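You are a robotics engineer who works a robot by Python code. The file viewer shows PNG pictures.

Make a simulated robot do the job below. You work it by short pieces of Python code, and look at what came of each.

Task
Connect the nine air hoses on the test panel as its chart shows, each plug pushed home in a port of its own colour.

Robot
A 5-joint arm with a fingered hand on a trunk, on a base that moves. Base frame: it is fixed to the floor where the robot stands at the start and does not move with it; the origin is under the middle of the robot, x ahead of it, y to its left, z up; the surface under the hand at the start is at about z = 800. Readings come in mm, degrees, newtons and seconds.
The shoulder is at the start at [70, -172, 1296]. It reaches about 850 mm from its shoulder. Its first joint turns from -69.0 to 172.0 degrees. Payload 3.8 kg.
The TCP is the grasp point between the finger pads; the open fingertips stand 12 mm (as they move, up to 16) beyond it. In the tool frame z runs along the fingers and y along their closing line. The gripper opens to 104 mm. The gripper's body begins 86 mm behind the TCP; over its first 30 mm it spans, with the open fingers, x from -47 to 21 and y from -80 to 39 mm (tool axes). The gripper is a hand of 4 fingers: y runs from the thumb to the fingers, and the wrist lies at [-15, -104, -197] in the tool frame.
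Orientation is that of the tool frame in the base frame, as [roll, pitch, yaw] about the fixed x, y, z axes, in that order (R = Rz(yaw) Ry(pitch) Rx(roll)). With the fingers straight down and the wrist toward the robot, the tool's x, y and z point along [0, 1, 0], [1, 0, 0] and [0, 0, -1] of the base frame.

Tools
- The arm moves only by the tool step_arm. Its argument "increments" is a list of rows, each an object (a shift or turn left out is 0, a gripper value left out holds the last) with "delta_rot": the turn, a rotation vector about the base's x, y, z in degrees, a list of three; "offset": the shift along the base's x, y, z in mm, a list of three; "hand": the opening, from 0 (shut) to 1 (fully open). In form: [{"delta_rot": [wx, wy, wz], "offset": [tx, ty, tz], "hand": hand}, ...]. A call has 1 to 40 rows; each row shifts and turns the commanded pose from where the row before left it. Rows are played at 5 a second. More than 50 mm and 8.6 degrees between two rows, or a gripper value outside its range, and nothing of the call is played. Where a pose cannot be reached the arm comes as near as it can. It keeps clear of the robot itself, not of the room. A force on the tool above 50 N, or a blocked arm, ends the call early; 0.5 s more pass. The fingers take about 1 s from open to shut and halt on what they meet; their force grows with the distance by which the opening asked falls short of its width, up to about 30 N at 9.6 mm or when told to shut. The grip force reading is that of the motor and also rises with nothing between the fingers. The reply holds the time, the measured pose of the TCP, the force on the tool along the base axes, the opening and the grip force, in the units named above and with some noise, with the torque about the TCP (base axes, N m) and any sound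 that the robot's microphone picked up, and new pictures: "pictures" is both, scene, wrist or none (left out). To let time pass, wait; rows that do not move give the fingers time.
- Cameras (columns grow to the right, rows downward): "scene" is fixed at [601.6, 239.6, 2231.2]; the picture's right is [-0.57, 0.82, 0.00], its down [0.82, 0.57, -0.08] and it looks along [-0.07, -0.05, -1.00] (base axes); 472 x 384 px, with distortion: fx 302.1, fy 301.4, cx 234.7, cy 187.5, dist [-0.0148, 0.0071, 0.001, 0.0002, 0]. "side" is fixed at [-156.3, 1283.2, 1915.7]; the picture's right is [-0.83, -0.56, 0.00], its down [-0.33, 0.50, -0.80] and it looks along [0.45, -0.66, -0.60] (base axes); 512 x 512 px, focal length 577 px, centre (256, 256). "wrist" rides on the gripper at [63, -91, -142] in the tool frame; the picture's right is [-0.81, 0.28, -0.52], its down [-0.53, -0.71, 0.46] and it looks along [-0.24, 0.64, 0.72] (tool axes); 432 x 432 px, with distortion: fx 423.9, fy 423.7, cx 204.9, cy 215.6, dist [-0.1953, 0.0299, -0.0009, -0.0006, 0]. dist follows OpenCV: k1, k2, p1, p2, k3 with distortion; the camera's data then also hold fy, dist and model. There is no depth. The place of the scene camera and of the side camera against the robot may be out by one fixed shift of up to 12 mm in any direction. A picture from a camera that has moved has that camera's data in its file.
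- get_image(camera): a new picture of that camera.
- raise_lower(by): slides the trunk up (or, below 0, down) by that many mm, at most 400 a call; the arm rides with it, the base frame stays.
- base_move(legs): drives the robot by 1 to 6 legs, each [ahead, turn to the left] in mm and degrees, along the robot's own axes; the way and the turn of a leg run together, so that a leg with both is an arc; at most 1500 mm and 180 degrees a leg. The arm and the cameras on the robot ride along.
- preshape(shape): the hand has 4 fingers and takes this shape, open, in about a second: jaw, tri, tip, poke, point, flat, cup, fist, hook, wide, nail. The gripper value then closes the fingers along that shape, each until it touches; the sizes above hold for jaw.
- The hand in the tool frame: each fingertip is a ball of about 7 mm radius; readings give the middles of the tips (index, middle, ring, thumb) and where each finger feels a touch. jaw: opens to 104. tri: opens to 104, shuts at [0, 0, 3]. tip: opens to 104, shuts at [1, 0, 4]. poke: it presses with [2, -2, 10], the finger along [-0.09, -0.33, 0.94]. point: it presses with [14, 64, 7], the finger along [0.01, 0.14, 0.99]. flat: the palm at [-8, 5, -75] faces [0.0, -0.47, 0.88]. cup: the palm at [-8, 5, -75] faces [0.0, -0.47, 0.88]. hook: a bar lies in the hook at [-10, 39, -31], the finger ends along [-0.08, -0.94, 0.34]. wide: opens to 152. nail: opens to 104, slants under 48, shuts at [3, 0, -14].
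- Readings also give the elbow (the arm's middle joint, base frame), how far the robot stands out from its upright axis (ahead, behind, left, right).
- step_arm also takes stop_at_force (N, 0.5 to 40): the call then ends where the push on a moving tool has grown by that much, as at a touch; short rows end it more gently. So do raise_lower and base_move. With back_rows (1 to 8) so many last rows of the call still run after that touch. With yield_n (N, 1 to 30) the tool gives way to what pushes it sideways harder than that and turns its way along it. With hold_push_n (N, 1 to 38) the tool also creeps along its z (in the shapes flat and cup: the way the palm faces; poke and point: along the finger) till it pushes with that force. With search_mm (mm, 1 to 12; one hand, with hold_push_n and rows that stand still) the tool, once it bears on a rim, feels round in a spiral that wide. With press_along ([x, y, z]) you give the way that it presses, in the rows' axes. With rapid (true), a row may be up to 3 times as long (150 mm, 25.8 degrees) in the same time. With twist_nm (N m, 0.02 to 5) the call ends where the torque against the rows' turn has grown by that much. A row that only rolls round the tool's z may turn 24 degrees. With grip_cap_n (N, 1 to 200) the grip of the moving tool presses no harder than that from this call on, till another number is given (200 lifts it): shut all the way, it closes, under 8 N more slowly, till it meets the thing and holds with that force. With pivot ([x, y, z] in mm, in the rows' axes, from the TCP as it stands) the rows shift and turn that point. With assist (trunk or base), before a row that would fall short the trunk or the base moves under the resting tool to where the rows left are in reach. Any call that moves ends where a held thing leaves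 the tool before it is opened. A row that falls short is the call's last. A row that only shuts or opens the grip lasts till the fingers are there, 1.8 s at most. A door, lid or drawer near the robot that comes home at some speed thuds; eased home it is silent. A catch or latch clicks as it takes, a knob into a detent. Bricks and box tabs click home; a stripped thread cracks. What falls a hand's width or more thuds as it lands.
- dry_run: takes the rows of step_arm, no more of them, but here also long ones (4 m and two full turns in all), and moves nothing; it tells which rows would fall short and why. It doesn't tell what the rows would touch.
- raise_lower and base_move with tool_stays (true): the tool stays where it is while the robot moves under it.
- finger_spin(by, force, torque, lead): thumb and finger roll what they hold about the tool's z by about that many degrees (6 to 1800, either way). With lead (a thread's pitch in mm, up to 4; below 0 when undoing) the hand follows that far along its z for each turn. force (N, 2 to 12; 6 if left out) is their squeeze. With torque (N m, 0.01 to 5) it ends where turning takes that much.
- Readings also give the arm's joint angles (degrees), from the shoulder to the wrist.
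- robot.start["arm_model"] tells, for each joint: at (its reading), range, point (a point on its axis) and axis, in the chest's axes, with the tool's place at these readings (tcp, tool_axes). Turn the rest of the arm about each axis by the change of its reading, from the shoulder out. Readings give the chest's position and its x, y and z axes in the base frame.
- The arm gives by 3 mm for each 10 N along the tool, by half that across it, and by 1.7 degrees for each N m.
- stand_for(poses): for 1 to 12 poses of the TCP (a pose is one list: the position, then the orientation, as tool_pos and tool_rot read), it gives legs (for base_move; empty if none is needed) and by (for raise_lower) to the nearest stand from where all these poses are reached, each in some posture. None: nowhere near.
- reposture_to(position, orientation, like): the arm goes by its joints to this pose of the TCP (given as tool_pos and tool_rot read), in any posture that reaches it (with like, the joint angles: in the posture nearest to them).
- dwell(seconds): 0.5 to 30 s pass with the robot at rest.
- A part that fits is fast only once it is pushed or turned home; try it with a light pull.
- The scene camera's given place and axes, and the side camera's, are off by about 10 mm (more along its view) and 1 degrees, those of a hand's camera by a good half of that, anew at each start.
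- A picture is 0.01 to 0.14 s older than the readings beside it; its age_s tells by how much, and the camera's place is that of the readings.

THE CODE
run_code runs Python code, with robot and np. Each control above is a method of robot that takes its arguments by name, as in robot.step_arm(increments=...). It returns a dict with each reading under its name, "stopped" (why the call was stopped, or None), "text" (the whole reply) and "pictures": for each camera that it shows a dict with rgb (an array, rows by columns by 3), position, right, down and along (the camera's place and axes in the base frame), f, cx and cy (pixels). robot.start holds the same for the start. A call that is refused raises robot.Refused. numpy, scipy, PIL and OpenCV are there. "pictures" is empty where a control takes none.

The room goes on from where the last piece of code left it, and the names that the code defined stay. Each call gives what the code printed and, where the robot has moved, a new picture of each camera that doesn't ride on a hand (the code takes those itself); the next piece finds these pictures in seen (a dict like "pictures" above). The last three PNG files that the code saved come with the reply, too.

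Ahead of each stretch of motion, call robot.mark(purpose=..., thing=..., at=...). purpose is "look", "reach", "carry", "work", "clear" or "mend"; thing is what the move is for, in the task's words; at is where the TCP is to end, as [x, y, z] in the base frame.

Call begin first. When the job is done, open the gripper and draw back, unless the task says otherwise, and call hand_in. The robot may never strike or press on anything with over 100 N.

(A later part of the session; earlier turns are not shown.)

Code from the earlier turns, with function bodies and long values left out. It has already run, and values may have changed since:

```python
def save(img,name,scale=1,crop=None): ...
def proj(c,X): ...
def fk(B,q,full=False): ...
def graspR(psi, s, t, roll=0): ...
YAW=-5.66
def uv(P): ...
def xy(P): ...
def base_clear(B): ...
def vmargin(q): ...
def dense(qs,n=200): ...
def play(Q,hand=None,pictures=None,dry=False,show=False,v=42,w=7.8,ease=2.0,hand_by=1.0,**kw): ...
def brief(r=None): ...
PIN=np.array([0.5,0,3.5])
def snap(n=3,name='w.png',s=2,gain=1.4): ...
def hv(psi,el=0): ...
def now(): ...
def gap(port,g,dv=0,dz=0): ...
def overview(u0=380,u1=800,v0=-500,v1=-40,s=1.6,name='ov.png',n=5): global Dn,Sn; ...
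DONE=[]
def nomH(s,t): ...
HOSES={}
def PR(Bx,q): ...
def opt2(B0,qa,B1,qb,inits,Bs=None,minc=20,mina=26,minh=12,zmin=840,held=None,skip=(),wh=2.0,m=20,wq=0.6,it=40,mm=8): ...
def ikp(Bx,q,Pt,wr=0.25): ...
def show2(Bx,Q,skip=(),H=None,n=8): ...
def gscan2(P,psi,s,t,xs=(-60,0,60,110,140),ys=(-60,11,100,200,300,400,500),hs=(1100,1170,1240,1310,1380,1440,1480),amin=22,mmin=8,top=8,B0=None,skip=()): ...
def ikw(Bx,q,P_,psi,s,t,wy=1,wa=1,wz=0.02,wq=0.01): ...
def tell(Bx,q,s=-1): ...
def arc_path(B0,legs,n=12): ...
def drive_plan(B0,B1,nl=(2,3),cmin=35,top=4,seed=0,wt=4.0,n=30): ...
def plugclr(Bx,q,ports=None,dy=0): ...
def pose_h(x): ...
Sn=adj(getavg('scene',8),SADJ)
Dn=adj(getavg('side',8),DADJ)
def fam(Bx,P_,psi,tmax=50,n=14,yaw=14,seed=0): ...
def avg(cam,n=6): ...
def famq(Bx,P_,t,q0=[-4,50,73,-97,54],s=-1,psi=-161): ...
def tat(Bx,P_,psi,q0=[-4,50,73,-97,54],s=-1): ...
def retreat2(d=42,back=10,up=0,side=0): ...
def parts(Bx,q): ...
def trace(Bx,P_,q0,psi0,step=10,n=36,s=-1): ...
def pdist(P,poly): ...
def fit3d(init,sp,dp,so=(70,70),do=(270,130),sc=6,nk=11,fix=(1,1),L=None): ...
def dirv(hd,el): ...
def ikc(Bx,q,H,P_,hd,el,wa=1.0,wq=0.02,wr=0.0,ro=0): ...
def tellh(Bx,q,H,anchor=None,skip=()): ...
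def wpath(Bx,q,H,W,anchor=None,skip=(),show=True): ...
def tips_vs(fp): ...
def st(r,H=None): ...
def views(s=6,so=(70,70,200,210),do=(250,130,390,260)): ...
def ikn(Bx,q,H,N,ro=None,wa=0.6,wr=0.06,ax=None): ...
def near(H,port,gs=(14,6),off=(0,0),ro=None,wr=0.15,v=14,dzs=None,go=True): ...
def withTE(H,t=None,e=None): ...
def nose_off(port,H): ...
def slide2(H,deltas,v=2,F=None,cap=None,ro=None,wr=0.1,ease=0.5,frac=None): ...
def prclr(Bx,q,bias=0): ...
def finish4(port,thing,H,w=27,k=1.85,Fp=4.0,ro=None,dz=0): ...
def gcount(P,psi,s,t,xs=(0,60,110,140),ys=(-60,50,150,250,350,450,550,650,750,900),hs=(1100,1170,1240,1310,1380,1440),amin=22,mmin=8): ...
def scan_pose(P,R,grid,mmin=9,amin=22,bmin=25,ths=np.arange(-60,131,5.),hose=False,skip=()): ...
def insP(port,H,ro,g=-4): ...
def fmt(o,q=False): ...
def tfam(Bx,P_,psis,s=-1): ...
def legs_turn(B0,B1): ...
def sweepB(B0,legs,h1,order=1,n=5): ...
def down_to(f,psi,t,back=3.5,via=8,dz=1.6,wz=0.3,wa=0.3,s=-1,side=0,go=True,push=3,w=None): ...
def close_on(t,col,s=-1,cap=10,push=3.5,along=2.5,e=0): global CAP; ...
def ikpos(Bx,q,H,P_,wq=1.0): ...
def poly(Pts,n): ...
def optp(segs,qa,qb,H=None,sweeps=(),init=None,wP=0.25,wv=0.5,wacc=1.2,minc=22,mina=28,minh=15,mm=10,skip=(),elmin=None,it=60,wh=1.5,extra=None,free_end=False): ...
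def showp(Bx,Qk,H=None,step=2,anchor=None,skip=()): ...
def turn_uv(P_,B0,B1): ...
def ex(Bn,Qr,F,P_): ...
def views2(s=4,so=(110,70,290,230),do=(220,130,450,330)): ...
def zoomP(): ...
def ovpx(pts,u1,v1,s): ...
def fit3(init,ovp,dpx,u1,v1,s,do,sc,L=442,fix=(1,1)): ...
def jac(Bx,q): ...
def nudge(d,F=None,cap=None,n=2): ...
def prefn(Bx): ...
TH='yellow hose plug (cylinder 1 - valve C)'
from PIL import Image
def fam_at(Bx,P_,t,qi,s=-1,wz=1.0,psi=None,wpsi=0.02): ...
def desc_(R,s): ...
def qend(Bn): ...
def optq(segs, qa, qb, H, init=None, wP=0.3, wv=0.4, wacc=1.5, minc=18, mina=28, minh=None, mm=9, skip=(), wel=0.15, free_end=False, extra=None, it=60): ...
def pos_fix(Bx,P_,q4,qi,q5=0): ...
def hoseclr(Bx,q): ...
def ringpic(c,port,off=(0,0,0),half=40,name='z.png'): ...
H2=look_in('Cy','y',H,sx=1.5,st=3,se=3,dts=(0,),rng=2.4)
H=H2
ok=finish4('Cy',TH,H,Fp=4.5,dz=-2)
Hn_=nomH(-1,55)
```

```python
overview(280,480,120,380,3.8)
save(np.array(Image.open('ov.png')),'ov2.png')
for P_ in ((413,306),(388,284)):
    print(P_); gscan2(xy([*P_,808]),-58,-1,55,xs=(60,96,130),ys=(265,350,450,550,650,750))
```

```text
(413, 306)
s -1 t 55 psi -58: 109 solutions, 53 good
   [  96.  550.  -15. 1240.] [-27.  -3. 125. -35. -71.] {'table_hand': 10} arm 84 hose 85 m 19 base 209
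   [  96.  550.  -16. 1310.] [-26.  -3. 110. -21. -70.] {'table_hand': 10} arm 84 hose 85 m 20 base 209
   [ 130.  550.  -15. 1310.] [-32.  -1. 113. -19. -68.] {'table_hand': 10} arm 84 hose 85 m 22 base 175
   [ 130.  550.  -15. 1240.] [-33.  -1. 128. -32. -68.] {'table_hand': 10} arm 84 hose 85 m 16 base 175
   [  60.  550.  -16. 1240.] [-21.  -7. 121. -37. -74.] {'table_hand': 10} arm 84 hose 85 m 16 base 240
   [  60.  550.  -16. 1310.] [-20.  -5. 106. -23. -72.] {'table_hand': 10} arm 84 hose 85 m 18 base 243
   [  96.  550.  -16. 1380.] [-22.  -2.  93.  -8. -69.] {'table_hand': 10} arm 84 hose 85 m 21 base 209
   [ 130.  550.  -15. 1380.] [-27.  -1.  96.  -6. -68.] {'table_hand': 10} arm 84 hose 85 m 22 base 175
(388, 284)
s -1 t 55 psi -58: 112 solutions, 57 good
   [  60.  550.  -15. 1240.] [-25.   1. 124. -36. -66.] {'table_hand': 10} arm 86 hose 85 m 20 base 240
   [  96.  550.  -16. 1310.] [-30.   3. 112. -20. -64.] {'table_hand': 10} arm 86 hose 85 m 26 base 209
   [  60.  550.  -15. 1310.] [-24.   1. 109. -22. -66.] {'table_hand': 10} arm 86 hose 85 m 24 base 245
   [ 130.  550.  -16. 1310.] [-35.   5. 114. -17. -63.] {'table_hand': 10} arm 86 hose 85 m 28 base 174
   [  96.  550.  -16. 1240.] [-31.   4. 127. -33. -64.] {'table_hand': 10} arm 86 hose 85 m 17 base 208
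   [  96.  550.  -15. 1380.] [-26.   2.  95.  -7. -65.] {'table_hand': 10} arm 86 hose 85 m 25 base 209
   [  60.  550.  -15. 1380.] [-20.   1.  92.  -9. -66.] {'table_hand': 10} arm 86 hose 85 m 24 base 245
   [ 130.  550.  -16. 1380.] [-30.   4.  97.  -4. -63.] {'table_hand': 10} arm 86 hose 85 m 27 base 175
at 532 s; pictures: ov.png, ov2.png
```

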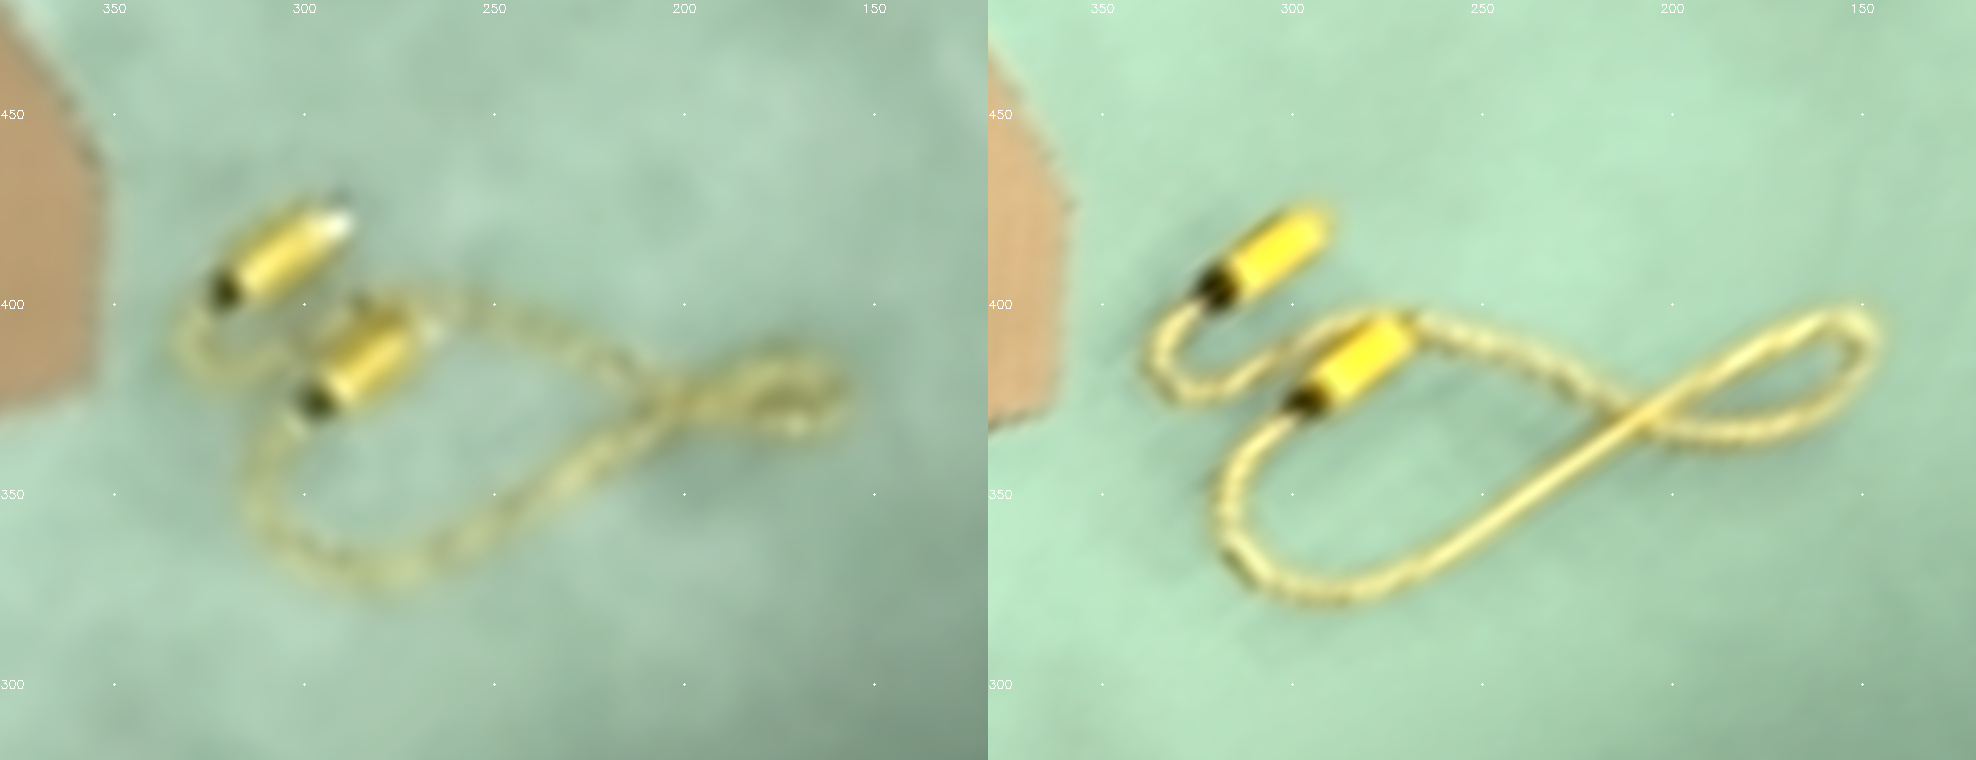

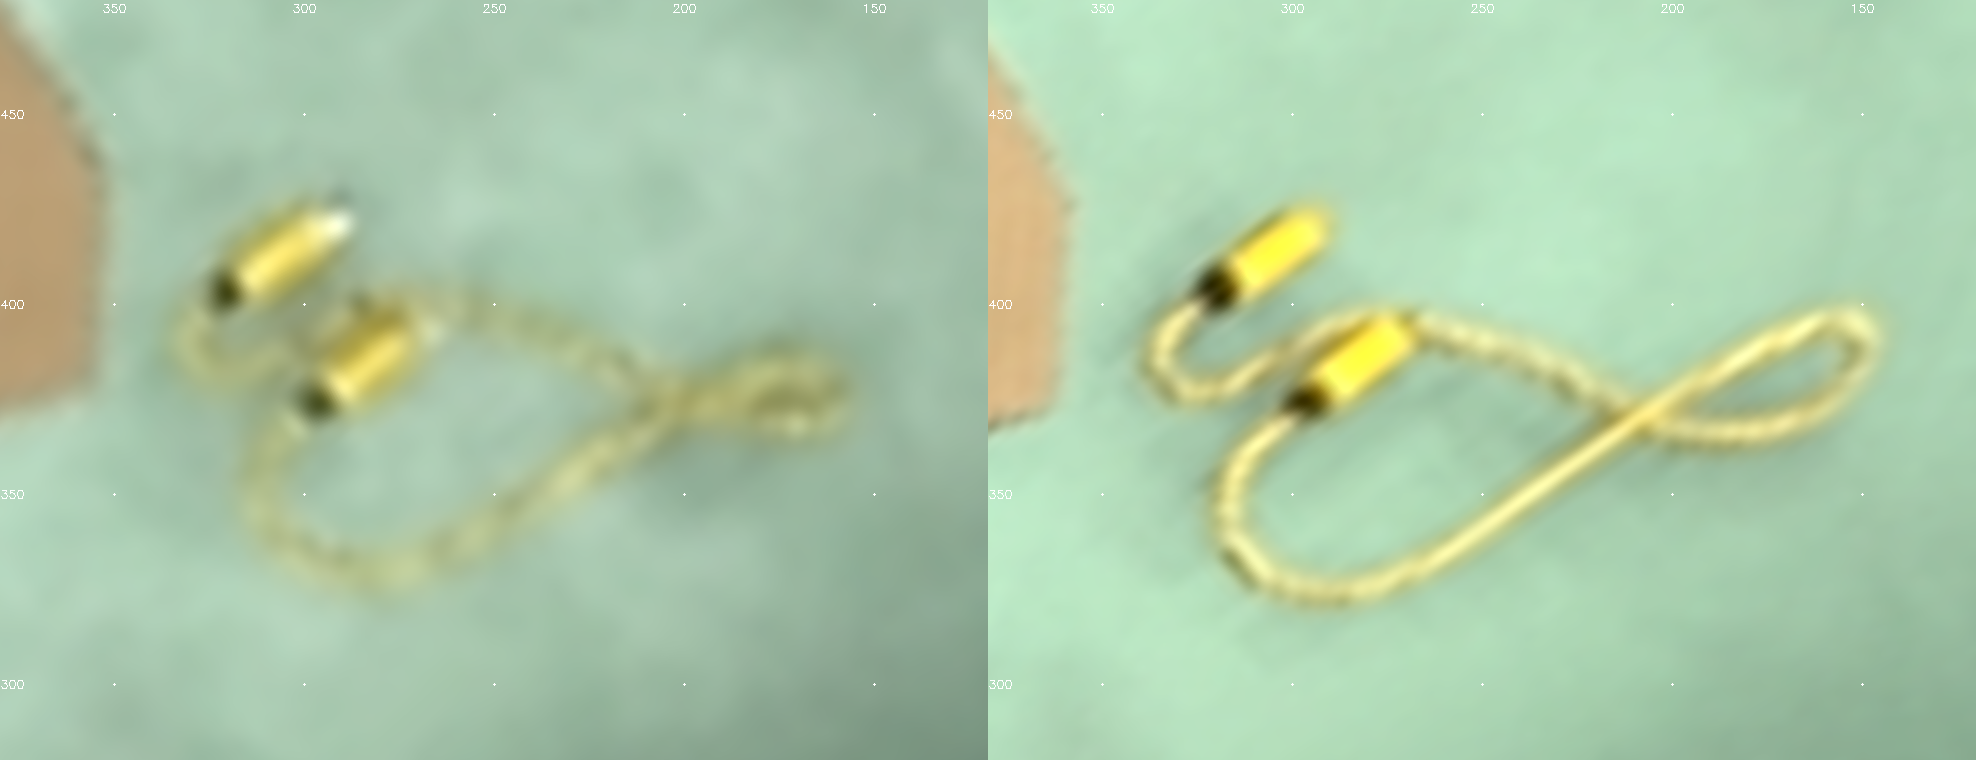

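```python
for th in (0,22,50,70,85,100,120): print(th,[round(float(base_clear(np.array([[x,265+0,th,1469.]]))[0])) for x in (-50,0,50,96,130,160)])
```

```text
0 [337, 287, 237, 192, 158, 128]
22 [281, 232, 182, 136, 102, 72]
50 [218, 168, 118, 73, 39, 9]
70 [185, 135, 86, 40, 6, -24]
85 [169, 119, 69, 23, -10, -40]
100 [125, 75, 25, -21, -54, -84]
120 [86, 37, -13, -59, -93, -123]
at 532 s; pictures: none, as the robot has not moved
```

```python
overview(200,800,200,1100,1.1)
save(np.array(Image.open('ov.png')),'ov2.png')
```

```text
at 532 s; pictures: ov.png, ov2.png
```

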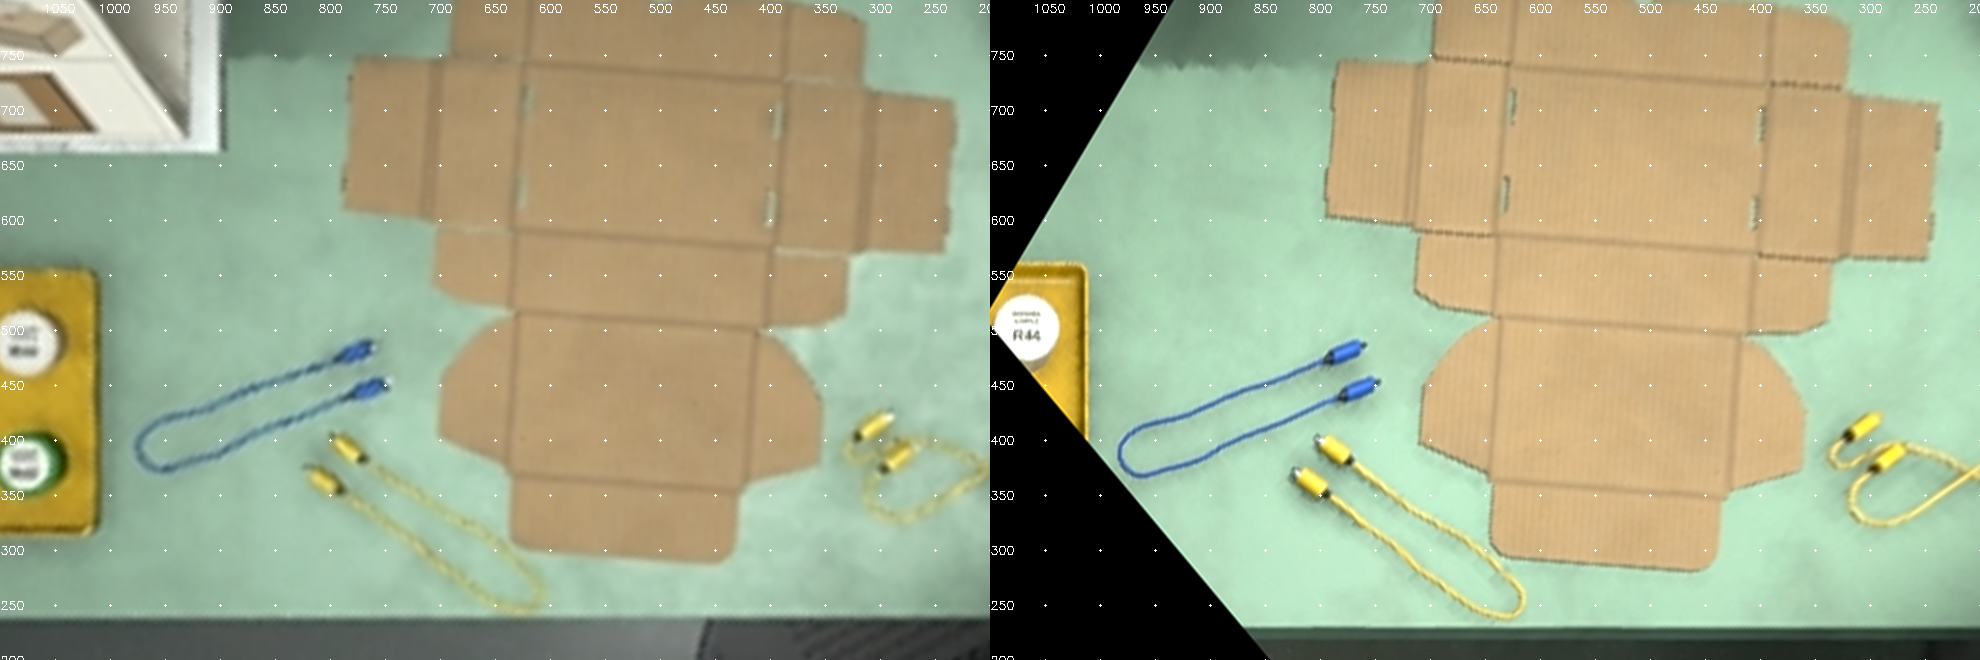

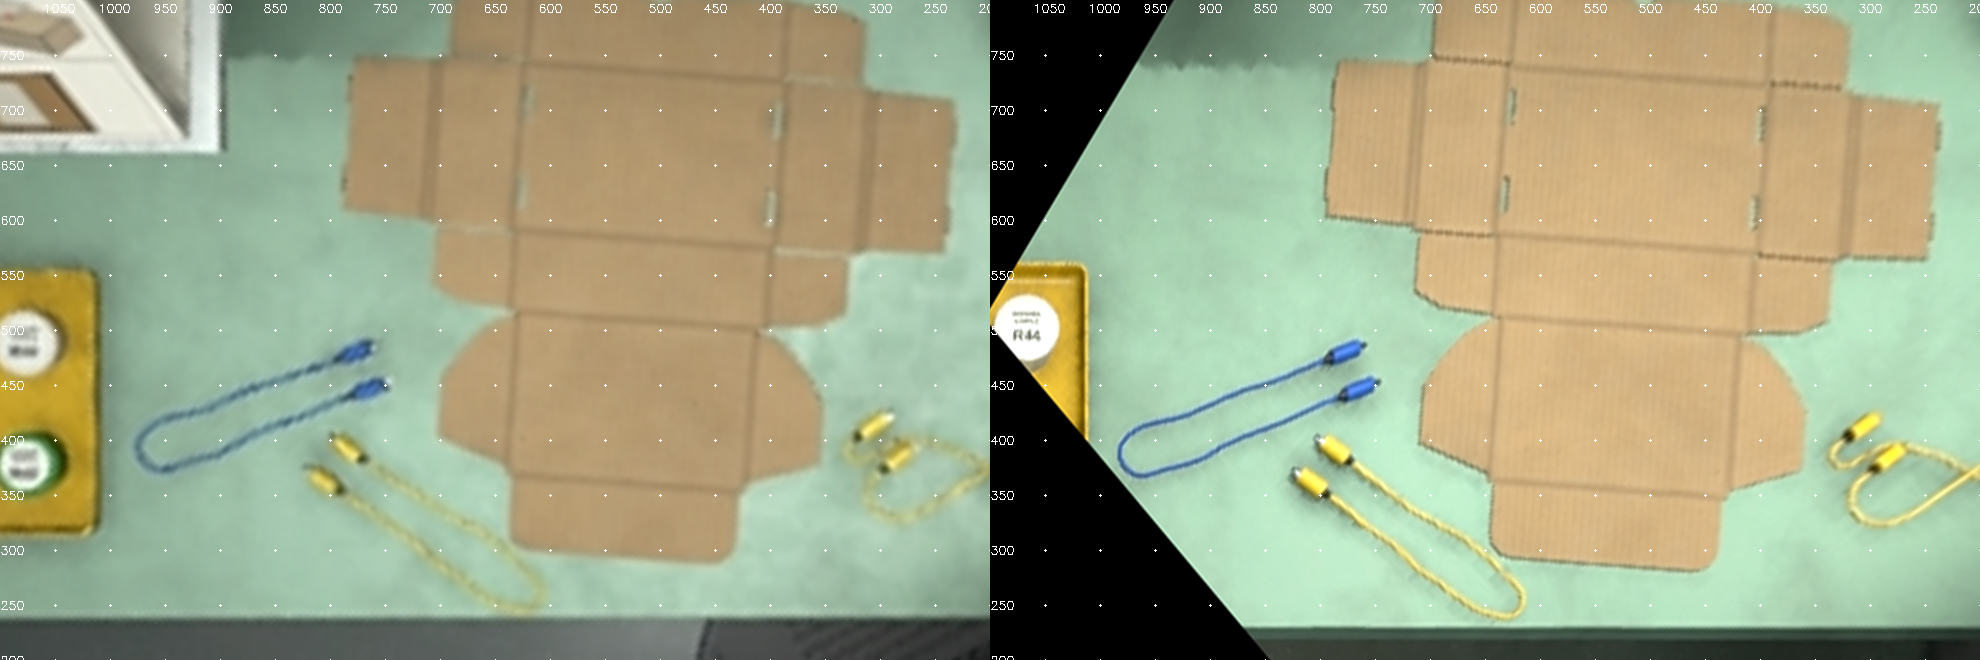

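```python
def listpick(P_,psis,ts,xs,ys,hs=(1180,1250,1320,1400,1469),ths=np.arange(-60,131,5.),n=14,key=None):
    out=[]
    for psi in psis:
        for t in ts:
            for s_ in scan_pose(xy([*P_,808]),graspR(psi,-1,t),[[x,y,h] for x in xs for y in ys for h in hs],ths=ths): out.append((psi,t)+s_)
    out.sort(key=key or (lambda o:-o[4])); print(len(out))
    for o in out[:n]: print(' psi',o[0],'t',o[1],o[2].round(0),o[3].round(0),'m %.0f base %.0f arm %.0f'%o[4:7])
    return out
print('y4'); a=listpick((393,784),(28,38,48),(50,55),(96,),(265,))
a=listpick((365,807),(28,38,48),(50,55),(96,),(265,),n=6)
print('y3'); a=listpick((413,306),(-75,-60,-45),(55,),(0,50,96),(265,330,400,470),key=lambda o:o[2][1]-o[4]*0.5,n=14)
a=listpick((413,306),(-75,-60,-45),(55,),(0,50,96),(265,330,400,470,550,650),key=lambda o:-o[2][2],n=8)
print('b4'); a=listpick((481,778),(-92,-77,-62),(55,),(0,60,120,180),(265,400,550,700,850,1000),key=lambda o:o[2][1]-o[4]*0.5,n=14)
```

```text
y4
8
 psi 28 t 50 [  96.  265.   79. 1250.] [ -3.  12. 105. -44. -49.] m 35 base 29 arm 62
 psi 28 t 50 [  96.  265.   77. 1320.] [ -1.   7.  89. -30. -55.] m 30 base 32 arm 96
 psi 28 t 50 [  96.  265.   76. 1400.] [  4.   5.  68. -12. -58.] m 28 base 33 arm 96
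 psi 28 t 50 [  96.  265.   76. 1469.] [ 14.   4.  37.   8. -59.] m 27 base 33 arm 96
 psi 28 t 55 [  96.  265.   70. 1400.] [  7.  -1.  62.  -5. -68.] m 22 base 40 arm 84
 psi 28 t 55 [  96.  265.   70. 1320.] [  2.  -1.  84. -23. -68.] m 22 base 40 arm 84
 psi 28 t 55 [  96.  265.   70. 1250.] [  1.  -2.  99. -38. -69.] m 21 base 40 arm 56
 psi 28 t 55 [  96.  265.   70. 1469.] [ 23.  -1.  18.  22. -68.] m 16 base 40 arm 84
4
 psi 28 t 50 [  96.  265.   69. 1400.] [ 11.  -4.  59. -10. -68.] m 19 base 41 arm 96
 psi 28 t 50 [  96.  265.   67. 1320.] [  7.  -7.  80. -28. -71.] m 16 base 43 arm 96
 psi 28 t 55 [  96.  265.   64. 1400.] [ 13.  -9.  51.  -2. -77.] m 14 base 48 arm 84
 psi 28 t 55 [  96.  265.   62. 1320.] [  8. -12.  75. -21. -81.] m 11 base 51 arm 84
y3
21
 psi -75 t 55 [   0.  265.  124. 1400.] [-55.  21.  83. -87.  99.] m 11 base 32 arm 84
 psi -45 t 55 [  96.  400.   -4. 1469.] [-21. -10.  68.  15. -77.] m 13 base 214 arm 84
 psi -45 t 55 [  50.  400.   -5. 1469.] [-14. -10.  63.  13. -78.] m 13 base 263 arm 84
 psi -45 t 55 [   0.  400.   -7. 1469.] [ -5. -11.  55.  12. -80.] m 12 base 310 arm 84
 psi -45 t 55 [  96.  400.   -2. 1400.] [-29. -12.  91.   2. -78.] m 11 base 210 arm 84
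 psi -45 t 55 [  50.  400.   -4. 1400.] [-22. -12.  87.  -2. -80.] m 11 base 260 arm 84
 psi -45 t 55 [   0.  400.   -6. 1400.] [-14. -13.  80.  -4. -82.] m 10 base 314 arm 84
 psi -45 t 55 [  96.  470.   -2. 1469.] [-21.  -1.  70.  14. -68.] m 22 base 218 arm 84
 psi -45 t 55 [  96.  470.   -2. 1400.] [-29.  -1.  92.  -0. -68.] m 22 base 218 arm 84
 psi -45 t 55 [  50.  470.   -3. 1469.] [-15.  -1.  66.  11. -68.] m 22 base 264 arm 84
 psi -45 t 55 [  96.  470.   -2. 1320.] [-35.  -1. 112. -15. -68.] m 22 base 217 arm 84
 psi -45 t 55 [  50.  470.   -3. 1400.] [-22.  -1.  89.  -4. -68.] m 22 base 264 arm 84
 psi -45 t 55 [   0.  470.   -3. 1469.] [ -7.  -1.  60.  10. -69.] m 22 base 314 arm 84
 psi -45 t 55 [  50.  470.   -2. 1320.] [-27.  -1. 109. -19. -69.] m 22 base 264 arm 84
79
 psi -75 t 55 [   0.  265.  124. 1400.] [-55.  21.  83. -87.  99.] m 11 base 32 arm 84
 psi -45 t 55 [   0.  650.    6. 1469.] [ -8.  22.  48.  21. -42.] m 45 base 309 arm 84
 psi -45 t 55 [  50.  650.    3. 1469.] [-14.  22.  54.  21. -43.] m 45 base 266 arm 84
 psi -45 t 55 [   0.  650.    3. 1400.] [-17.  26.  74.   4. -39.] m 49 base 316 arm 84
 psi -45 t 55 [   0.  550.    1. 1469.] [ -8.  10.  59.  12. -56.] m 33 base 312 arm 84
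 psi -45 t 55 [   0.  650.    1. 1320.] [-22.  33.  95. -11. -33.] m 44 base 320 arm 84
 psi -45 t 55 [  96.  650.    1. 1469.] [-19.  21.  58.  23. -45.] m 44 base 226 arm 84
 psi -45 t 55 [   0.  550.    1. 1180.] [-22.  28. 130. -46. -38.] m 14 base 180 arm 84
b4
36
 psi -62 t 55 [   0.  265.  117. 1250.] [  0.  53.  53. -93.  48.] m 22 base 41 arm 84
 psi -77 t 55 [   0.  265.  124. 1250.] [ 15.  55.  18. -85.  50.] m 16 base 32 arm 84
 psi -62 t 55 [   0.  265.  112. 1180.] [   3.   57.   67. -105.   42.] m 10 base 49 arm 84
 psi -62 t 55 [   0.  400.  123. 1400.] [-15.  41.  39. -73.  67.] m 37 base 47 arm 84
 psi -62 t 55 [   0.  400.  111. 1320.] [-18.  48.  70. -94.  61.] m 21 base 64 arm 84
 psi -92 t 55 [   0.  400.  111. 1320.] [ 11.  46.  30. -95.  61.] m 20 base 64 arm 84
 psi -77 t 55 [   0.  400.  110. 1320.] [ -4.  46.  55. -98.  60.] m 17 base 67 arm 84
 psi -62 t 55 [   0.  400.  104. 1250.] [ -16.   52.   85. -105.   54.] m 10 base 78 arm 84
 psi -77 t 55 [   0.  550.  108. 1400.] [-21.  39.  58. -87.  72.] m 28 base 85 arm 84
 psi -62 t 55 [   0.  550.  118. 1400.] [-39.  39.  66. -79.  80.] m 27 base 68 arm 84
 psi -92 t 55 [   0.  550.  103. 1400.] [ -6.  38.  42. -90.  69.] m 25 base 96 arm 84
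 psi -62 t 55 [   0.  550.  104. 1320.] [-39.  48.  91. -96.  72.] m 19 base 93 arm 84
 psi -92 t 55 [  60.  550.  103. 1400.] [ -11.   34.   58. -101.   74.] m 14 base 36 arm 84
 psi -77 t 55 [   0.  550.   98. 1320.] [ -23.   45.   82. -104.   66.] m 11 base 107 arm 84
at 532 s; pictures: none, as the robot has not moved
```

```python
def bestins(port,x,y,qi,ro,ths,hs,H_=None,gs=(22,-11),rok=(-200,200)):
    H_=Hn_ if H_ is None else H_; out=[]
    for th in ths:
        for h in hs:
            Bx=np.array([x,y,th,h],float); bc=float(base_clear(Bx[None])[0])
            if bc<30: continue
            q=np.array(qi,float); ok=True; ms=[]; ros=[]; qs=[]
            for g in gs:
                q=ikn(Bx,q,H_,gap(port,g),ro,wr=0.01); p,R=fk(Bx,q)[:2]
                err=np.linalg.norm(p+R@(H_['X']+H_['a']*22.3)-gap(port,g))+np.degrees(np.arccos(min(1,(R@H_['a'])@hv(YAW))))
                r_=np.degrees(np.arcsin(R[2,1])); ms.append(float(vmargin(q[None])[0])); ros.append(r_); qs.append(q)
                if err>1.0 or not rok[0]<=r_<=rok[1]: ok=False; break
            if ok and min(ms)>9: out.append((min(ms),th,h,np.round(ros),qs[0].round(0)))
    out.sort(key=lambda o:-o[0]); return out
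for x,y in ((96,400),(96,440),(130,380),(130,410),(130,440),(160,400),(160,440)):
    print('==',x,y)
    pk=[]
    for psi in (-45,-52,-60):
        for t in (50,55):
            for s_ in scan_pose(xy([413,306,808]),graspR(psi,-1,t),[[x,y,h] for h in (1320,1400,1469)],mmin=6): pk.append((psi,t,s_[0][2:].round(0).tolist(),round(s_[2])))
    pk.sort(key=lambda o:-o[3]-(-45-o[0])*0.25); print(' pick',pk[:4])
    print(' By',[(round(o[0]),)+o[1:4] for o in bestins('By',x,y,[-35,65,45,55,-5],-10,range(5,45,6),(1200,1260,1320,1380),rok=(-30,12))[:4]])
    print(' 4y',[(round(o[0]),)+o[1:4] for o in bestins('4y',x,y,[10,40,50,-40,-130],-80,range(-10,35,8),(1250,1330,1400,1469))[:4]])
```

```text
== 96 400
 pick [(-45, 50, [-2.0, 1469.0], 15), (-45, 50, [-1.0, 1400.0], 13), (-45, 55, [-4.0, 1469.0], 13), (-45, 55, [-2.0, 1400.0], 11)]
 By [(29, 23, 1200, array([ -1., -14.])), (26, 29, 1260, array([-10., -23.])), (17, 29, 1200, array([ 2., -8.])), (13, 35, 1260, array([-10., -19.]))]
 4y [(27, 14, 1330, array([-66., -65.])), (23, 22, 1330, array([-73., -66.])), (19, 6, 1250, array([-59., -61.])), (15, 6, 1330, array([-66., -67.]))]
== 96 440
 pick [(-45, 50, [-1.0, 1469.0], 20), (-45, 50, [-1.0, 1400.0], 19), (-45, 55, [-3.0, 1469.0], 19), (-45, 50, [-0.0, 1320.0], 18)]
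 By [(23, 23, 1200, array([-15., -28.])), (18, 29, 1200, array([-12., -22.]))]
 4y []
== 130 380
 pick [(-45, 50, [-1.0, 1469.0], 12), (-45, 55, [-3.0, 1469.0], 11), (-45, 50, [1.0, 1400.0], 10), (-45, 55, [-0.0, 1400.0], 9)]
 By [(32, 17, 1200, array([ 9., -6.])), (29, 23, 1260, array([  1., -12.])), (26, 29, 1320, array([-11., -25.])), (22, 11, 1200, array([ -8., -30.]))]
 4y [(39, 6, 1250, array([-60., -60.])), (36, 6, 1330, array([-67., -67.])), (35, 14, 1400, array([-75., -72.])), (29, 6, 1400, array([-72., -72.]))]
== 130 410
 pick [(-45, 50, [-1.0, 1469.0], 16), (-45, 50, [0.0, 1400.0], 15), (-45, 55, [-3.0, 1469.0], 15), (-45, 55, [-1.0, 1400.0], 13)]
 By [(28, 17, 1200, array([ -1., -15.])), (25, 23, 1260, array([ -9., -23.])), (25, 23, 1200, array([ 6., -5.])), (20, 29, 1260, array([ -5., -15.]))]
 4y [(37, 14, 1330, array([-69., -66.])), (31, 6, 1250, array([-59., -59.])), (26, 6, 1330, array([-66., -65.])), (10, -2, 1250, array([-59., -61.]))]
== 130 440
 pick [(-45, 50, [-0.0, 1400.0], 20), (-45, 50, [-1.0, 1469.0], 20), (-45, 50, [0.0, 1320.0], 19), (-45, 55, [-3.0, 1469.0], 19)]
 By [(26, 23, 1200, array([ -5., -16.])), (24, 17, 1200, array([-11., -25.])), (22, 29, 1260, array([-15., -25.])), (11, 29, 1200, array([ -6., -13.]))]
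 4y [(18, 6, 1250, array([-58., -57.]))]
== 160 400
 pick [(-45, 50, [-1.0, 1469.0], 15), (-45, 55, [-2.0, 1469.0], 14), (-45, 50, [1.0, 1400.0], 13), (-45, 55, [0.0, 1400.0], 12)]
 By [(29, 23, 1260, array([ 3., -7.])), (27, 11, 1200, array([  0., -16.])), (26, 29, 1320, array([-10., -20.])), (25, 17, 1260, array([ -5., -21.]))]
 4y [(43, 6, 1330, array([-68., -66.])), (35, 14, 1400, array([-78., -72.])), (34, 6, 1400, array([-72., -70.])), (21, -2, 1250, array([-59., -60.]))]
== 160 440
 pick [(-45, 50, [0.0, 1400.0], 20), (-45, 50, [-0.0, 1469.0], 20), (-45, 50, [1.0, 1320.0], 19), (-45, 55, [-2.0, 1469.0], 19)]
 By [(28, 17, 1200, array([ -2., -13.])), (25, 23, 1260, array([-11., -21.])), (23, 11, 1200, array([-12., -27.])), (19, 23, 1200, array([ 1., -7.]))]
 4y [(35, 6, 1250, array([-60., -57.])), (29, 14, 1330, array([-73., -65.])), (25, 6, 1330, array([-65., -63.])), (11, -2, 1250, array([-57., -57.]))]
at 532 s; pictures: none, as the robot has not moved
```

```python
B,q0,pin,R0,bias=now()
pts=np.array([(717,21,1063),(690,21,1060),(660,18,1035),(638,10,985),(618,2,925),(598,-25,892),(597,-85,884),(625,-140,876),(675,-168,870),(717,-172,870)],float)
print([ ((np.array(proj(Dn,xy(p)))-[220,130])*4).round(0).tolist() for p in pts])
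print([ ((np.array(proj(Sn,xy(p)))-[110,70])*4).round(0).tolist() for p in pts])
HOSES['y2']=np.array([xy(p) for p in poly(pts,100)])
H00=dict(H); H00['X']=np.array(PIN,float)
qr=retreat2(30,6,4,2)
Qk=optq([(B,poly([uv(PR(B,qr[-1])[0]),(688,-145,912),(675,-115,925)],5))],qr[-1],np.array([-46,88,52,68,0.]),H00,None,wP=0.6,free_end=True,wel=0)[0]
for q in qr+list(Qk[1:]): print(tell(B,q),plugclr(B,q),hoseclr(B,q),parts(B,q)['cam'])
for h in range(1250,1420,30): print(h,hoseclr(np.r_[B[:3],h],Qk[-1]))
```

```text
[[167.0, 165.0], [194.0, 180.0], [226.0, 219.0], [253.0, 281.0], [276.0, 350.0], [315.0, 380.0], [358.0, 357.0], [368.0, 327.0], [339.0, 299.0], [303.0, 281.0]]
[[185.0, 484.0], [204.0, 463.0], [229.0, 440.0], [248.0, 424.0], [266.0, 412.0], [266.0, 386.0], [228.0, 351.0], [176.0, 339.0], [130.0, 357.0], [102.0, 382.0]]
cost 18
[ 715. -169.  879.] q [-49.  89.  57.  43.  -3.] hd/t/roll [  3.7  45.6 -21.5] {'manifold_hand': 33, 'printer_hand': 46, 'cyl2_hand': 58, 'cyl3_hand': 58} [16, 102, -15] {'Db': 29.3, 'Cb': 10.5, 'Cy': 8.1, 'face': 17.9} {'3b': (-10, 2, [629.0, -198.0, 962.0]), 'y1': (-15, 3, [645.0, -182.0, 998.0])} [ 580. -256.  965.]
[ 705. -166.  887.] q [-49.  89.  53.  51.  -2.] hd/t/roll [  7.2  44.1 -17.9] {'manifold_hand': 43, 'printer_hand': 50, 'cyl2_hand': 59, 'cyl3_hand': 60} [25, 104, -16] {'Cb': 16.9, 'Cy': 14.2, 'face': 26.9} {'3b': (-6, 9, [657.0, -204.0, 970.0]), 'y1': (-16, 3, [648.0, -184.0, 1005.0])} [ 578. -265.  973.]
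[ 696. -163.  894.] q [-49.  90.  51.  57.  -2.] hd/t/roll [  9.8  43.2 -15. ] {'manifold_hand': 53, 'printer_hand': 56} [33, 105, -15] {'Cb': 23.9, 'Cy': 22.0, 'face': 34.7} {'3b': (-14, 9, [654.0, -203.0, 970.0]), 'y1': (-9, 3, [651.0, -187.0, 1011.0])} [ 576. -271.  979.]
[ 693. -153.  904.] q [-49.  90.  50.  62.  -1.] hd/t/roll [ 12.7  42.7 -12.4] {'manifold_hand': 57, 'printer_hand': 56, 'cyl3_hand': 60} [36, 101, -12] {'face': 37.6} {'3b': (-11, 9, [654.0, -203.0, 970.0]), 'y1': (-6, 3, [655.0, -191.0, 1017.0])} [ 579. -270.  987.]
[ 688. -141.  913.] q [-49.  91.  49.  66.  -1.] hd/t/roll [15.6 42.4 -9.8] {'printer_hand': 55} [40, 96, -4] {'face': 41.7} {'3b': (-2, 9, [654.0, -203.0, 970.0]), 'y1': (-4, 9, [641.0, -178.0, 987.0])} [ 582. -267.  993.]
[ 681. -129.  920.] q [-49.  91.  49.  70.  -1.] hd/t/roll [18.4 42.1 -7.1] {'printer_hand': 56} [46, 93, -11] {'face': 46.9} {'3b': (9, 9, [650.0, -203.0, 969.0]), 'y1': (-11, 9, [642.0, -179.0, 991.0])} [ 583. -262.  997.]
[ 675. -115.  926.] q [-49.  92.  50.  74.  -1.] hd/t/roll [21.1 41.8 -4.5] {'printer_hand': 59} [48, 90, -10] {'face': 52.9} {'y1': (-10, 9, [642.0, -179.0, 991.0])} [ 585. -256.  999.]
1250 {'y1': (-10, 9, [642.0, -179.0, 991.0])}
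1280 {'y1': (-1, 9, [651.0, -187.0, 1011.0])}
1310 {}
1340 {}
1370 {}
1400 {}
at 532 s; pictures: none, as the robot has not moved
```

```python
Qk=optq([(B,poly([uv(PR(B,qr[-1])[0]),(682,-135,912),(660,-88,925)],5))],qr[-1],np.array([-46,88,52,68,0.]),H00,None,wP=0.6,free_end=True,wel=0)[0]
for q in Qk[1:]: print(tell(B,q),hoseclr(B,q))
robot.mark(purpose='clear',thing=TH,at=[float(v) for v in (fk(B,Qk[-1])[0]+[0,0,150]).round(0)])
r=play(dense([q0]+qr+list(Qk[1:]),160),v=20,grip_cap_n=200,stop_at_force=6); brief()
c=snap(2,gain=1.5)
```

```text
cost 30
[ 689. -146.  904.] q [-49.  90.  50.  63.  -1.] hd/t/roll [ 14.   42.4 -11.2] {'manifold_hand': 59, 'printer_hand': 51} [39, 100, -7] {'3b': (-7, 9, [650.0, -203.0, 969.0]), 'y1': (-5, 3, [653.0, -189.0, 1014.0])}
[ 680. -127.  913.] q [-49.  91.  50.  69.  -1.] hd/t/roll [18.  41.8 -7.4] {'printer_hand': 49} [45, 95, -11] {'3b': (7, 9, [647.0, -202.0, 968.0]), 'y1': (-11, 9, [640.0, -177.0, 983.0])}
[ 670. -108.  920.] q [-49.  92.  51.  73.  -1.] hd/t/roll [21.7 41.4 -3.7] {'printer_hand': 53} [40, 90, -7] {'y1': (-6, 9, [640.0, -177.0, 983.0])}
[659. -89. 926.] q [-49.  92.  52.  77.  -0.] hd/t/roll [25.4 41.2 -0.2] {} [43, 85, 7] {'y1': (7, 8, [655.0, -191.0, 1017.0])}
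t 537.4 tcp uv [656.4 -89.8 926.9] B [  95.8  266.5   21.9 1249.3] q [-49.4  92.6  52.3  77.   -0.6] F uv [0.1 0.  0.1] w 27.7 gf 0.0 bias [ 0.  -0.8  0. ] [ 0.1 -0.1 -0.1] stopped None
at 537 s; pictures: scene, side, w.png
```

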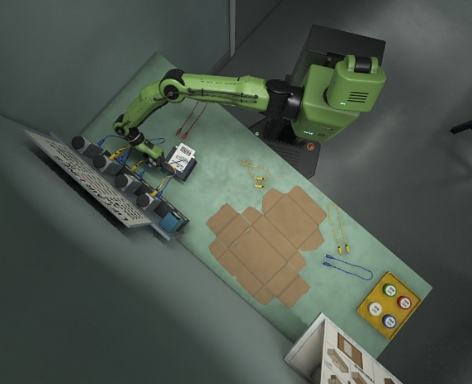

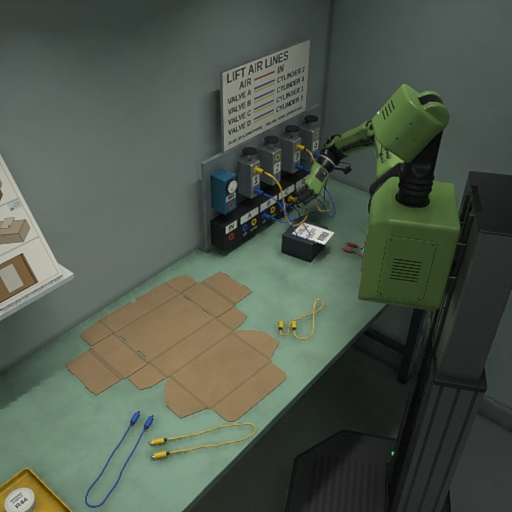

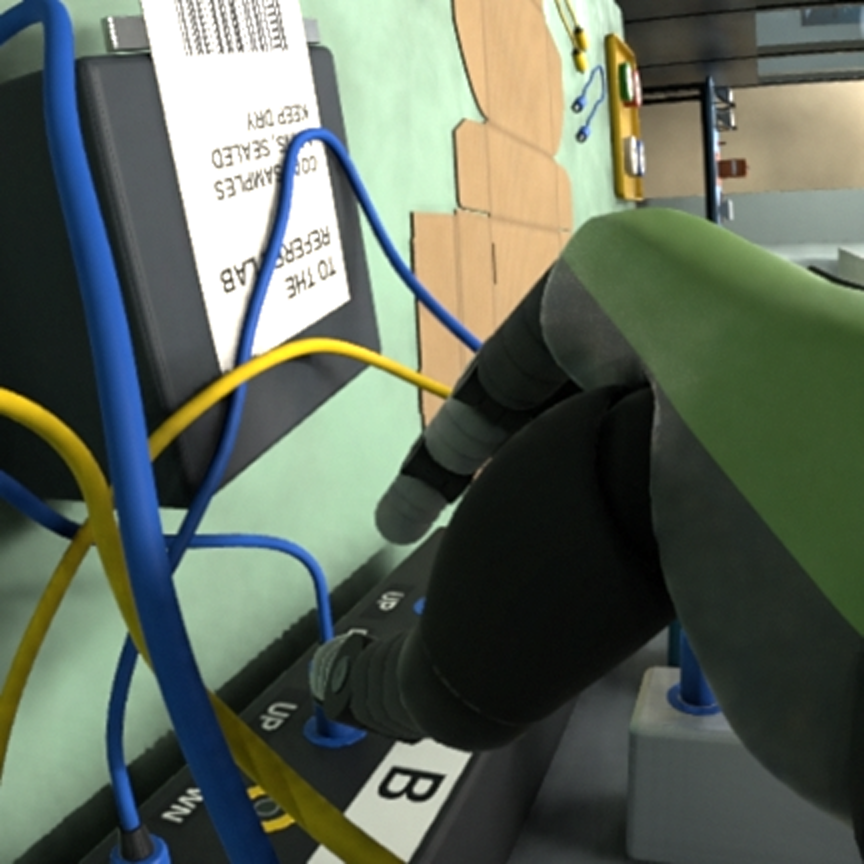

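```python
B,q0,pin,R0,bias=now()
for psi in (-45,-50,-55):
  for s_ in scan_pose(xy([411,308,808]),graspR(psi,-1,55),[[140,415,h] for h in (1360,1400,1440,1469)],mmin=6): print(psi,s_[0].round(0),s_[1].round(0),round(s_[2]))
print(' By',[(round(o[0]),)+o[1:4] for o in bestins('By',140,415,[-35,65,45,55,-5],-10,range(8,40,4),(1200,1230,1260,1290),rok=(-30,12))[:8]])
print(' 4y',[(round(o[0]),)+o[1:4] for o in bestins('4y',140,415,[10,40,50,-40,-130],-80,range(-6,30,4),(1290,1330,1370,1400))[:8]])
for P_,ps in (((450,190),135),((470,160),138),((440,140),141)):
  for th in (-10,0,10):
    for h in (1400,1469):
        Bx=np.array([140,415,th,h]); q=fam_at(Bx,np.r_[P_,809.],45,np.array([22,13,29,-102,112.]),psi=ps); print(th,h,tell(Bx,q),round(float(vmargin(q[None])[0])))
```

```text
-45 [ 140.  415.    0. 1360.] [-40. -10. 104.  -1. -76.] 13
-45 [ 140.  415.   -1. 1400.] [-36.  -9.  93.   6. -76.] 14
-45 [ 140.  415.   -2. 1440.] [-31.  -8.  81.  13. -75.] 15
-45 [ 140.  415.   -2. 1469.] [-27.  -8.  71.  18. -75.] 15
-50 [ 140.  415.   -4. 1360.] [-39. -15. 103.  -1. -80.] 8
-50 [ 140.  415.   -5. 1400.] [-35. -13.  92.   6. -79.] 10
-50 [ 140.  415.   -7. 1440.] [-29. -12.  80.  13. -79.] 11
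-50 [ 140.  415.   -8. 1469.] [-25. -11.  70.  18. -78.] 12
-55 [ 140.  415.  -12. 1440.] [-28. -15.  77.  13. -82.] 8
-55 [ 140.  415.  -13. 1469.] [-23. -14.  67.  19. -82.] 9
 By [(31, 20, 1200, array([ 4., -7.])), (28, 16, 1200, array([ -1., -15.])), (27, 20, 1230, array([ -3., -16.])), (27, 24, 1260, array([ -7., -18.])), (26, 28, 1290, array([-12., -23.])), (25, 24, 1230, array([  0., -10.])), (23, 16, 1230, array([-10., -26.])), (23, 12, 1200, array([-10., -27.]))]
 4y [(43, 10, 1290, array([-65., -62.])), (38, 10, 1330, array([-67., -65.])), (34, 14, 1330, array([-72., -66.])), (32, 6, 1290, array([-63., -62.])), (28, 6, 1330, array([-66., -65.])), (24, 14, 1370, array([-71., -68.])), (24, 10, 1370, array([-69., -67.])), (23, 18, 1370, array([-76., -69.]))]
-10 1400 [449. 190. 810.] q [  42.    6.   11. -105.  116.] hd/t/roll [122.4  42.1  -2.3] {'table_hand': 19} [1, 89, 77] 9
-10 1469 [447. 191. 812.] q [ 37.   5.  11. -88. 118.] hd/t/roll [123.8  32.8  -9.6] {'table_hand': 21} [1, 117, 81] 9
0 1400 [450. 190. 809.] q [  37.   12.   16. -109.  109.] hd/t/roll [132.5  45.7   0.5] {'table_hand': 18} [0, 74, 85] 6
0 1469 [448. 190. 811.] q [ 34.  11.  12. -90. 111.] hd/t/roll [135.1  36.3  -6.6] {'table_hand': 20} [1, 102, 85] 10
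10 1400 [451. 190. 808.] q [  36.   17.    8. -106.  104.] hd/t/roll [141.2  49.6   3.5] {'table_hand': 16} [-1, 67, 85] 6
10 1469 [449. 190. 810.] q [ 30.  15.  13. -92. 105.] hd/t/roll [146.4  40.1  -3.7] {'table_hand': 19} [1, 101, 85] 11
-10 1400 [468. 160. 810.] q [  43.    8.   11. -101.  114.] hd/t/roll [122.4  38.4  -5.2] {'table_hand': 19, 'printer_hand': 53} [1, 79, 56] 9
-10 1469 [466. 161. 813.] q [ 38.   8.  11. -85. 116.] hd/t/roll [125.   29.1 -12.1] {'table_hand': 21} [1, 111, 56] 9
0 1400 [469. 160. 810.] q [  39.   15.   12. -104.  107.] hd/t/roll [132.3  42.2  -2.1] {'table_hand': 18, 'printer_hand': 53} [1, 66, 69] 10
0 1469 [467. 161. 812.] q [ 34.  13.  12. -87. 108.] hd/t/roll [136.8  32.9  -9. ] {'table_hand': 21, 'printer_hand': 58} [1, 92, 76] 10
10 1400 [470. 160. 809.] q [  31.   20.   21. -109.  100.] hd/t/roll [144.4  46.1   0.8] {'table_hand': 17, 'manifold_arm': 57, 'printer_hand': 60, 'air_arm': 53} [0, 55, 74] 6
10 1469 [468. 160. 811.] q [ 30.  18.  14. -89. 101.] hd/t/roll [148.6  37.1  -5.9] {'table_hand': 20} [1, 84, 76] 12
-10 1400 [439. 140. 810.] q [  41.   11.   11. -104.  112.] hd/t/roll [122.2  41.5  -2.7] {'table_hand': 19, 'printer_hand': 30} [1, 73, 32] 9
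-10 1469 [437. 141. 812.] q [ 36.  10.  11. -87. 113.] hd/t/roll [125.3  32.2  -9.8] {'table_hand': 21, 'printer_hand': 52} [1, 106, 35] 9
0 1400 [440. 140. 809.] q [  34.   16.   19. -109.  105.] hd/t/roll [133.3  45.2   0.2] {'table_hand': 18, 'printer_hand': 43} [1, 82, 54] 6
0 1469 [438. 141. 811.] q [ 32.  15.  13. -89. 106.] hd/t/roll [136.9  36.   -6.7] {'table_hand': 20, 'printer_hand': 53} [1, 111, 69] 11
10 1400 [441. 140. 808.] q [  34.   22.    8. -104.   99.] hd/t/roll [141.4  49.4   3.3] {'table_hand': 17, 'printer_hand': 42} [-1, 73, 66] 6
10 1469 [439. 140. 810.] q [ 27.  19.  14. -90. 100.] hd/t/roll [148.6  40.2  -3.6] {'table_hand': 19, 'printer_hand': 50} [1, 102, 74] 12
at 537 s; pictures: none, as the robot has not moved
```

```python
B0=np.r_[B[:3],1400]; B1=np.array([140,415,-3,1400.])
Ls=drive_plan(B0,B1,nl=(2,3),cmin=45,top=6,n=20)
```

```text
cost 914 [[-95.0, 43.0], [196.0, 9.0], [54.0, -76.0]] via [[28.0, 203.0, 64.0], [99.0, 386.0, 73.0]] clear 45
cost 1178 [[170.0, -28.0], [-301.0, -77.0], [112.0, 79.0]] via [[262.0, 290.0, -6.0], [62.0, 483.0, -82.0]] clear 42
cost 1183 [[-60.0, -100.0], [-248.0, 36.0], [234.0, 39.0]] via [[49.0, 291.0, -78.0], [-72.0, 504.0, -42.0]] clear 45
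cost 1200 [[98.0, -54.0], [-301.0, -57.0], [145.0, 86.0]] via [[190.0, 258.0, -32.0], [49.0, 510.0, -89.0]] clear 45
cost 1201 [[98.0, -54.0], [-318.0, -54.0], [165.0, 83.0]] via [[190.0, 258.0, -32.0], [32.0, 521.0, -86.0]] clear 45
cost 1204 [[98.0, -54.0], [-331.0, -51.0], [181.0, 80.0]] via [[190.0, 258.0, -32.0], [18.0, 528.0, -83.0]] clear 45
at 537 s; pictures: none, as the robot has not moved
```

```python
legs=Ls[0].tolist(); Pa=np.array([411,308,808.])
qg=ikw(B1,np.array([-35,-11,92,6,-77.]),Pa,-48,-1,55,1,0.5,0.1); print(tell(B1,qg),round(float(vmargin(qg[None])[0])))
qpre=ikp(B1,qg,xy(Pa+[-5,6,26])); print(tell(B1,qpre),round(float(vmargin(qpre[None])[0])))
sw=arc_path(B0,legs,6)
tr=opt2(B0,q0,B1,qpre,[[np.array([-30,0,110,10,-70.])],[np.array([-45,60,85,50,-20.]),np.array([-30,0,110,10,-70.]),qpre]],Bs=sw,minh=35,minc=40,zmin=900,mm=9)
show2(B0,tr['Q1']); show2(B1,tr['Q2'])
for q in tr['Q1'][::12]: print(tell(B0,q))
print([uv(PR(b,tr['Q2'][0])[0]).round(0).tolist() for b in sw[::2]])
```

```text
[411. 308. 808.] q [-36. -12.  93.   5. -78.] hd/t/roll [-47.6  55.    0. ] {'table_hand': 13} [0, 86, 85] 11
[406. 314. 834.] q [-39. -15. 100.   3. -81.] hd/t/roll [-48.9  55.5  -0.3] {'table_hand': 38} [26, 112, 85] 8
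cost 3526 order 0 mid q [-46.  40.  89.  55. -41.] sweep hand 75 arm 92 hoses 85
hand [ 67.  92. 120. 131.  96.  67.  78.  75.] min 66 arm min 111 hoses [82. 63. 53. 47. 61. 63. 77. 85.] min 47 margin 17
    [[658, -88, 1075], [632, -58, 1056], [606, -27, 1037], [580, 3, 1019], [554, 33, 1001], [527, 63, 983], [501, 92, 966], [472, 124, 949]]
hand [75. 59. 48. 42. 40. 41. 42. 26.] min 26 arm min 104 hoses [85. 85. 85. 85. 85. 85. 85. 85.] min 85 margin 8
    [[401, 120, 949], [402, 148, 932], [402, 174, 916], [403, 201, 900], [404, 228, 884], [405, 256, 867], [405, 284, 851], [406, 314, 834]]
[ 658.  -88. 1075.] q [-49.  93.  52.  77.  -1.] hd/t/roll [25.7 40.9 -0.3] {} [67, 130, 82]
[ 636.  -62. 1058.] q [-48.  88.  57.  77.  -6.] hd/t/roll [28.4 46.3  3.2] {} [88, 130, 65]
[ 614.  -36. 1042.] q [-47.  83.  62.  76. -11.] hd/t/roll [30.3 51.9  6. ] {} [111, 143, 53]
[ 591.  -10. 1026.] q [-46.  78.  66.  74. -16.] hd/t/roll [31.2 57.6  8.2] {} [134, 164, 48]
[ 569.   16. 1011.] q [-45.  72.  71.  72. -21.] hd/t/roll [30.9 63.1 10.2] {} [123, 189, 52]
[546.  41. 996.] q [-45.  65.  75.  69. -26.] hd/t/roll [29.3 68.  11.9] {} [84, 149, 61]
[523.  67. 981.] q [-45.  58.  79.  66. -31.] hd/t/roll [26.3 72.1 13.6] {} [66, 120, 64]
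[501.  92. 966.] q [-45.  51.  84.  61. -36.] hd/t/roll [21.8 75.1 15.4] {} [78, 112, 77]
[478. 118. 952.] q [-46.  42.  88.  56. -40.] hd/t/roll [15.8 76.6 17.2] {} [79, 128, 85]
[[472.0, 124.0, 949.0], [471.0, 209.0, 949.0], [449.0, 292.0, 949.0], [407.0, 366.0, 949.0], [420.0, 465.0, 949.0], [428.0, 565.0, 949.0], [455.0, 573.0, 949.0], [489.0, 483.0, 949.0], [501.0, 387.0, 949.0], [490.0, 291.0, 949.0], [456.0, 200.0, 949.0], [401.0, 120.0, 949.0]]
at 537 s; pictures: none, as the robot has not moved
```

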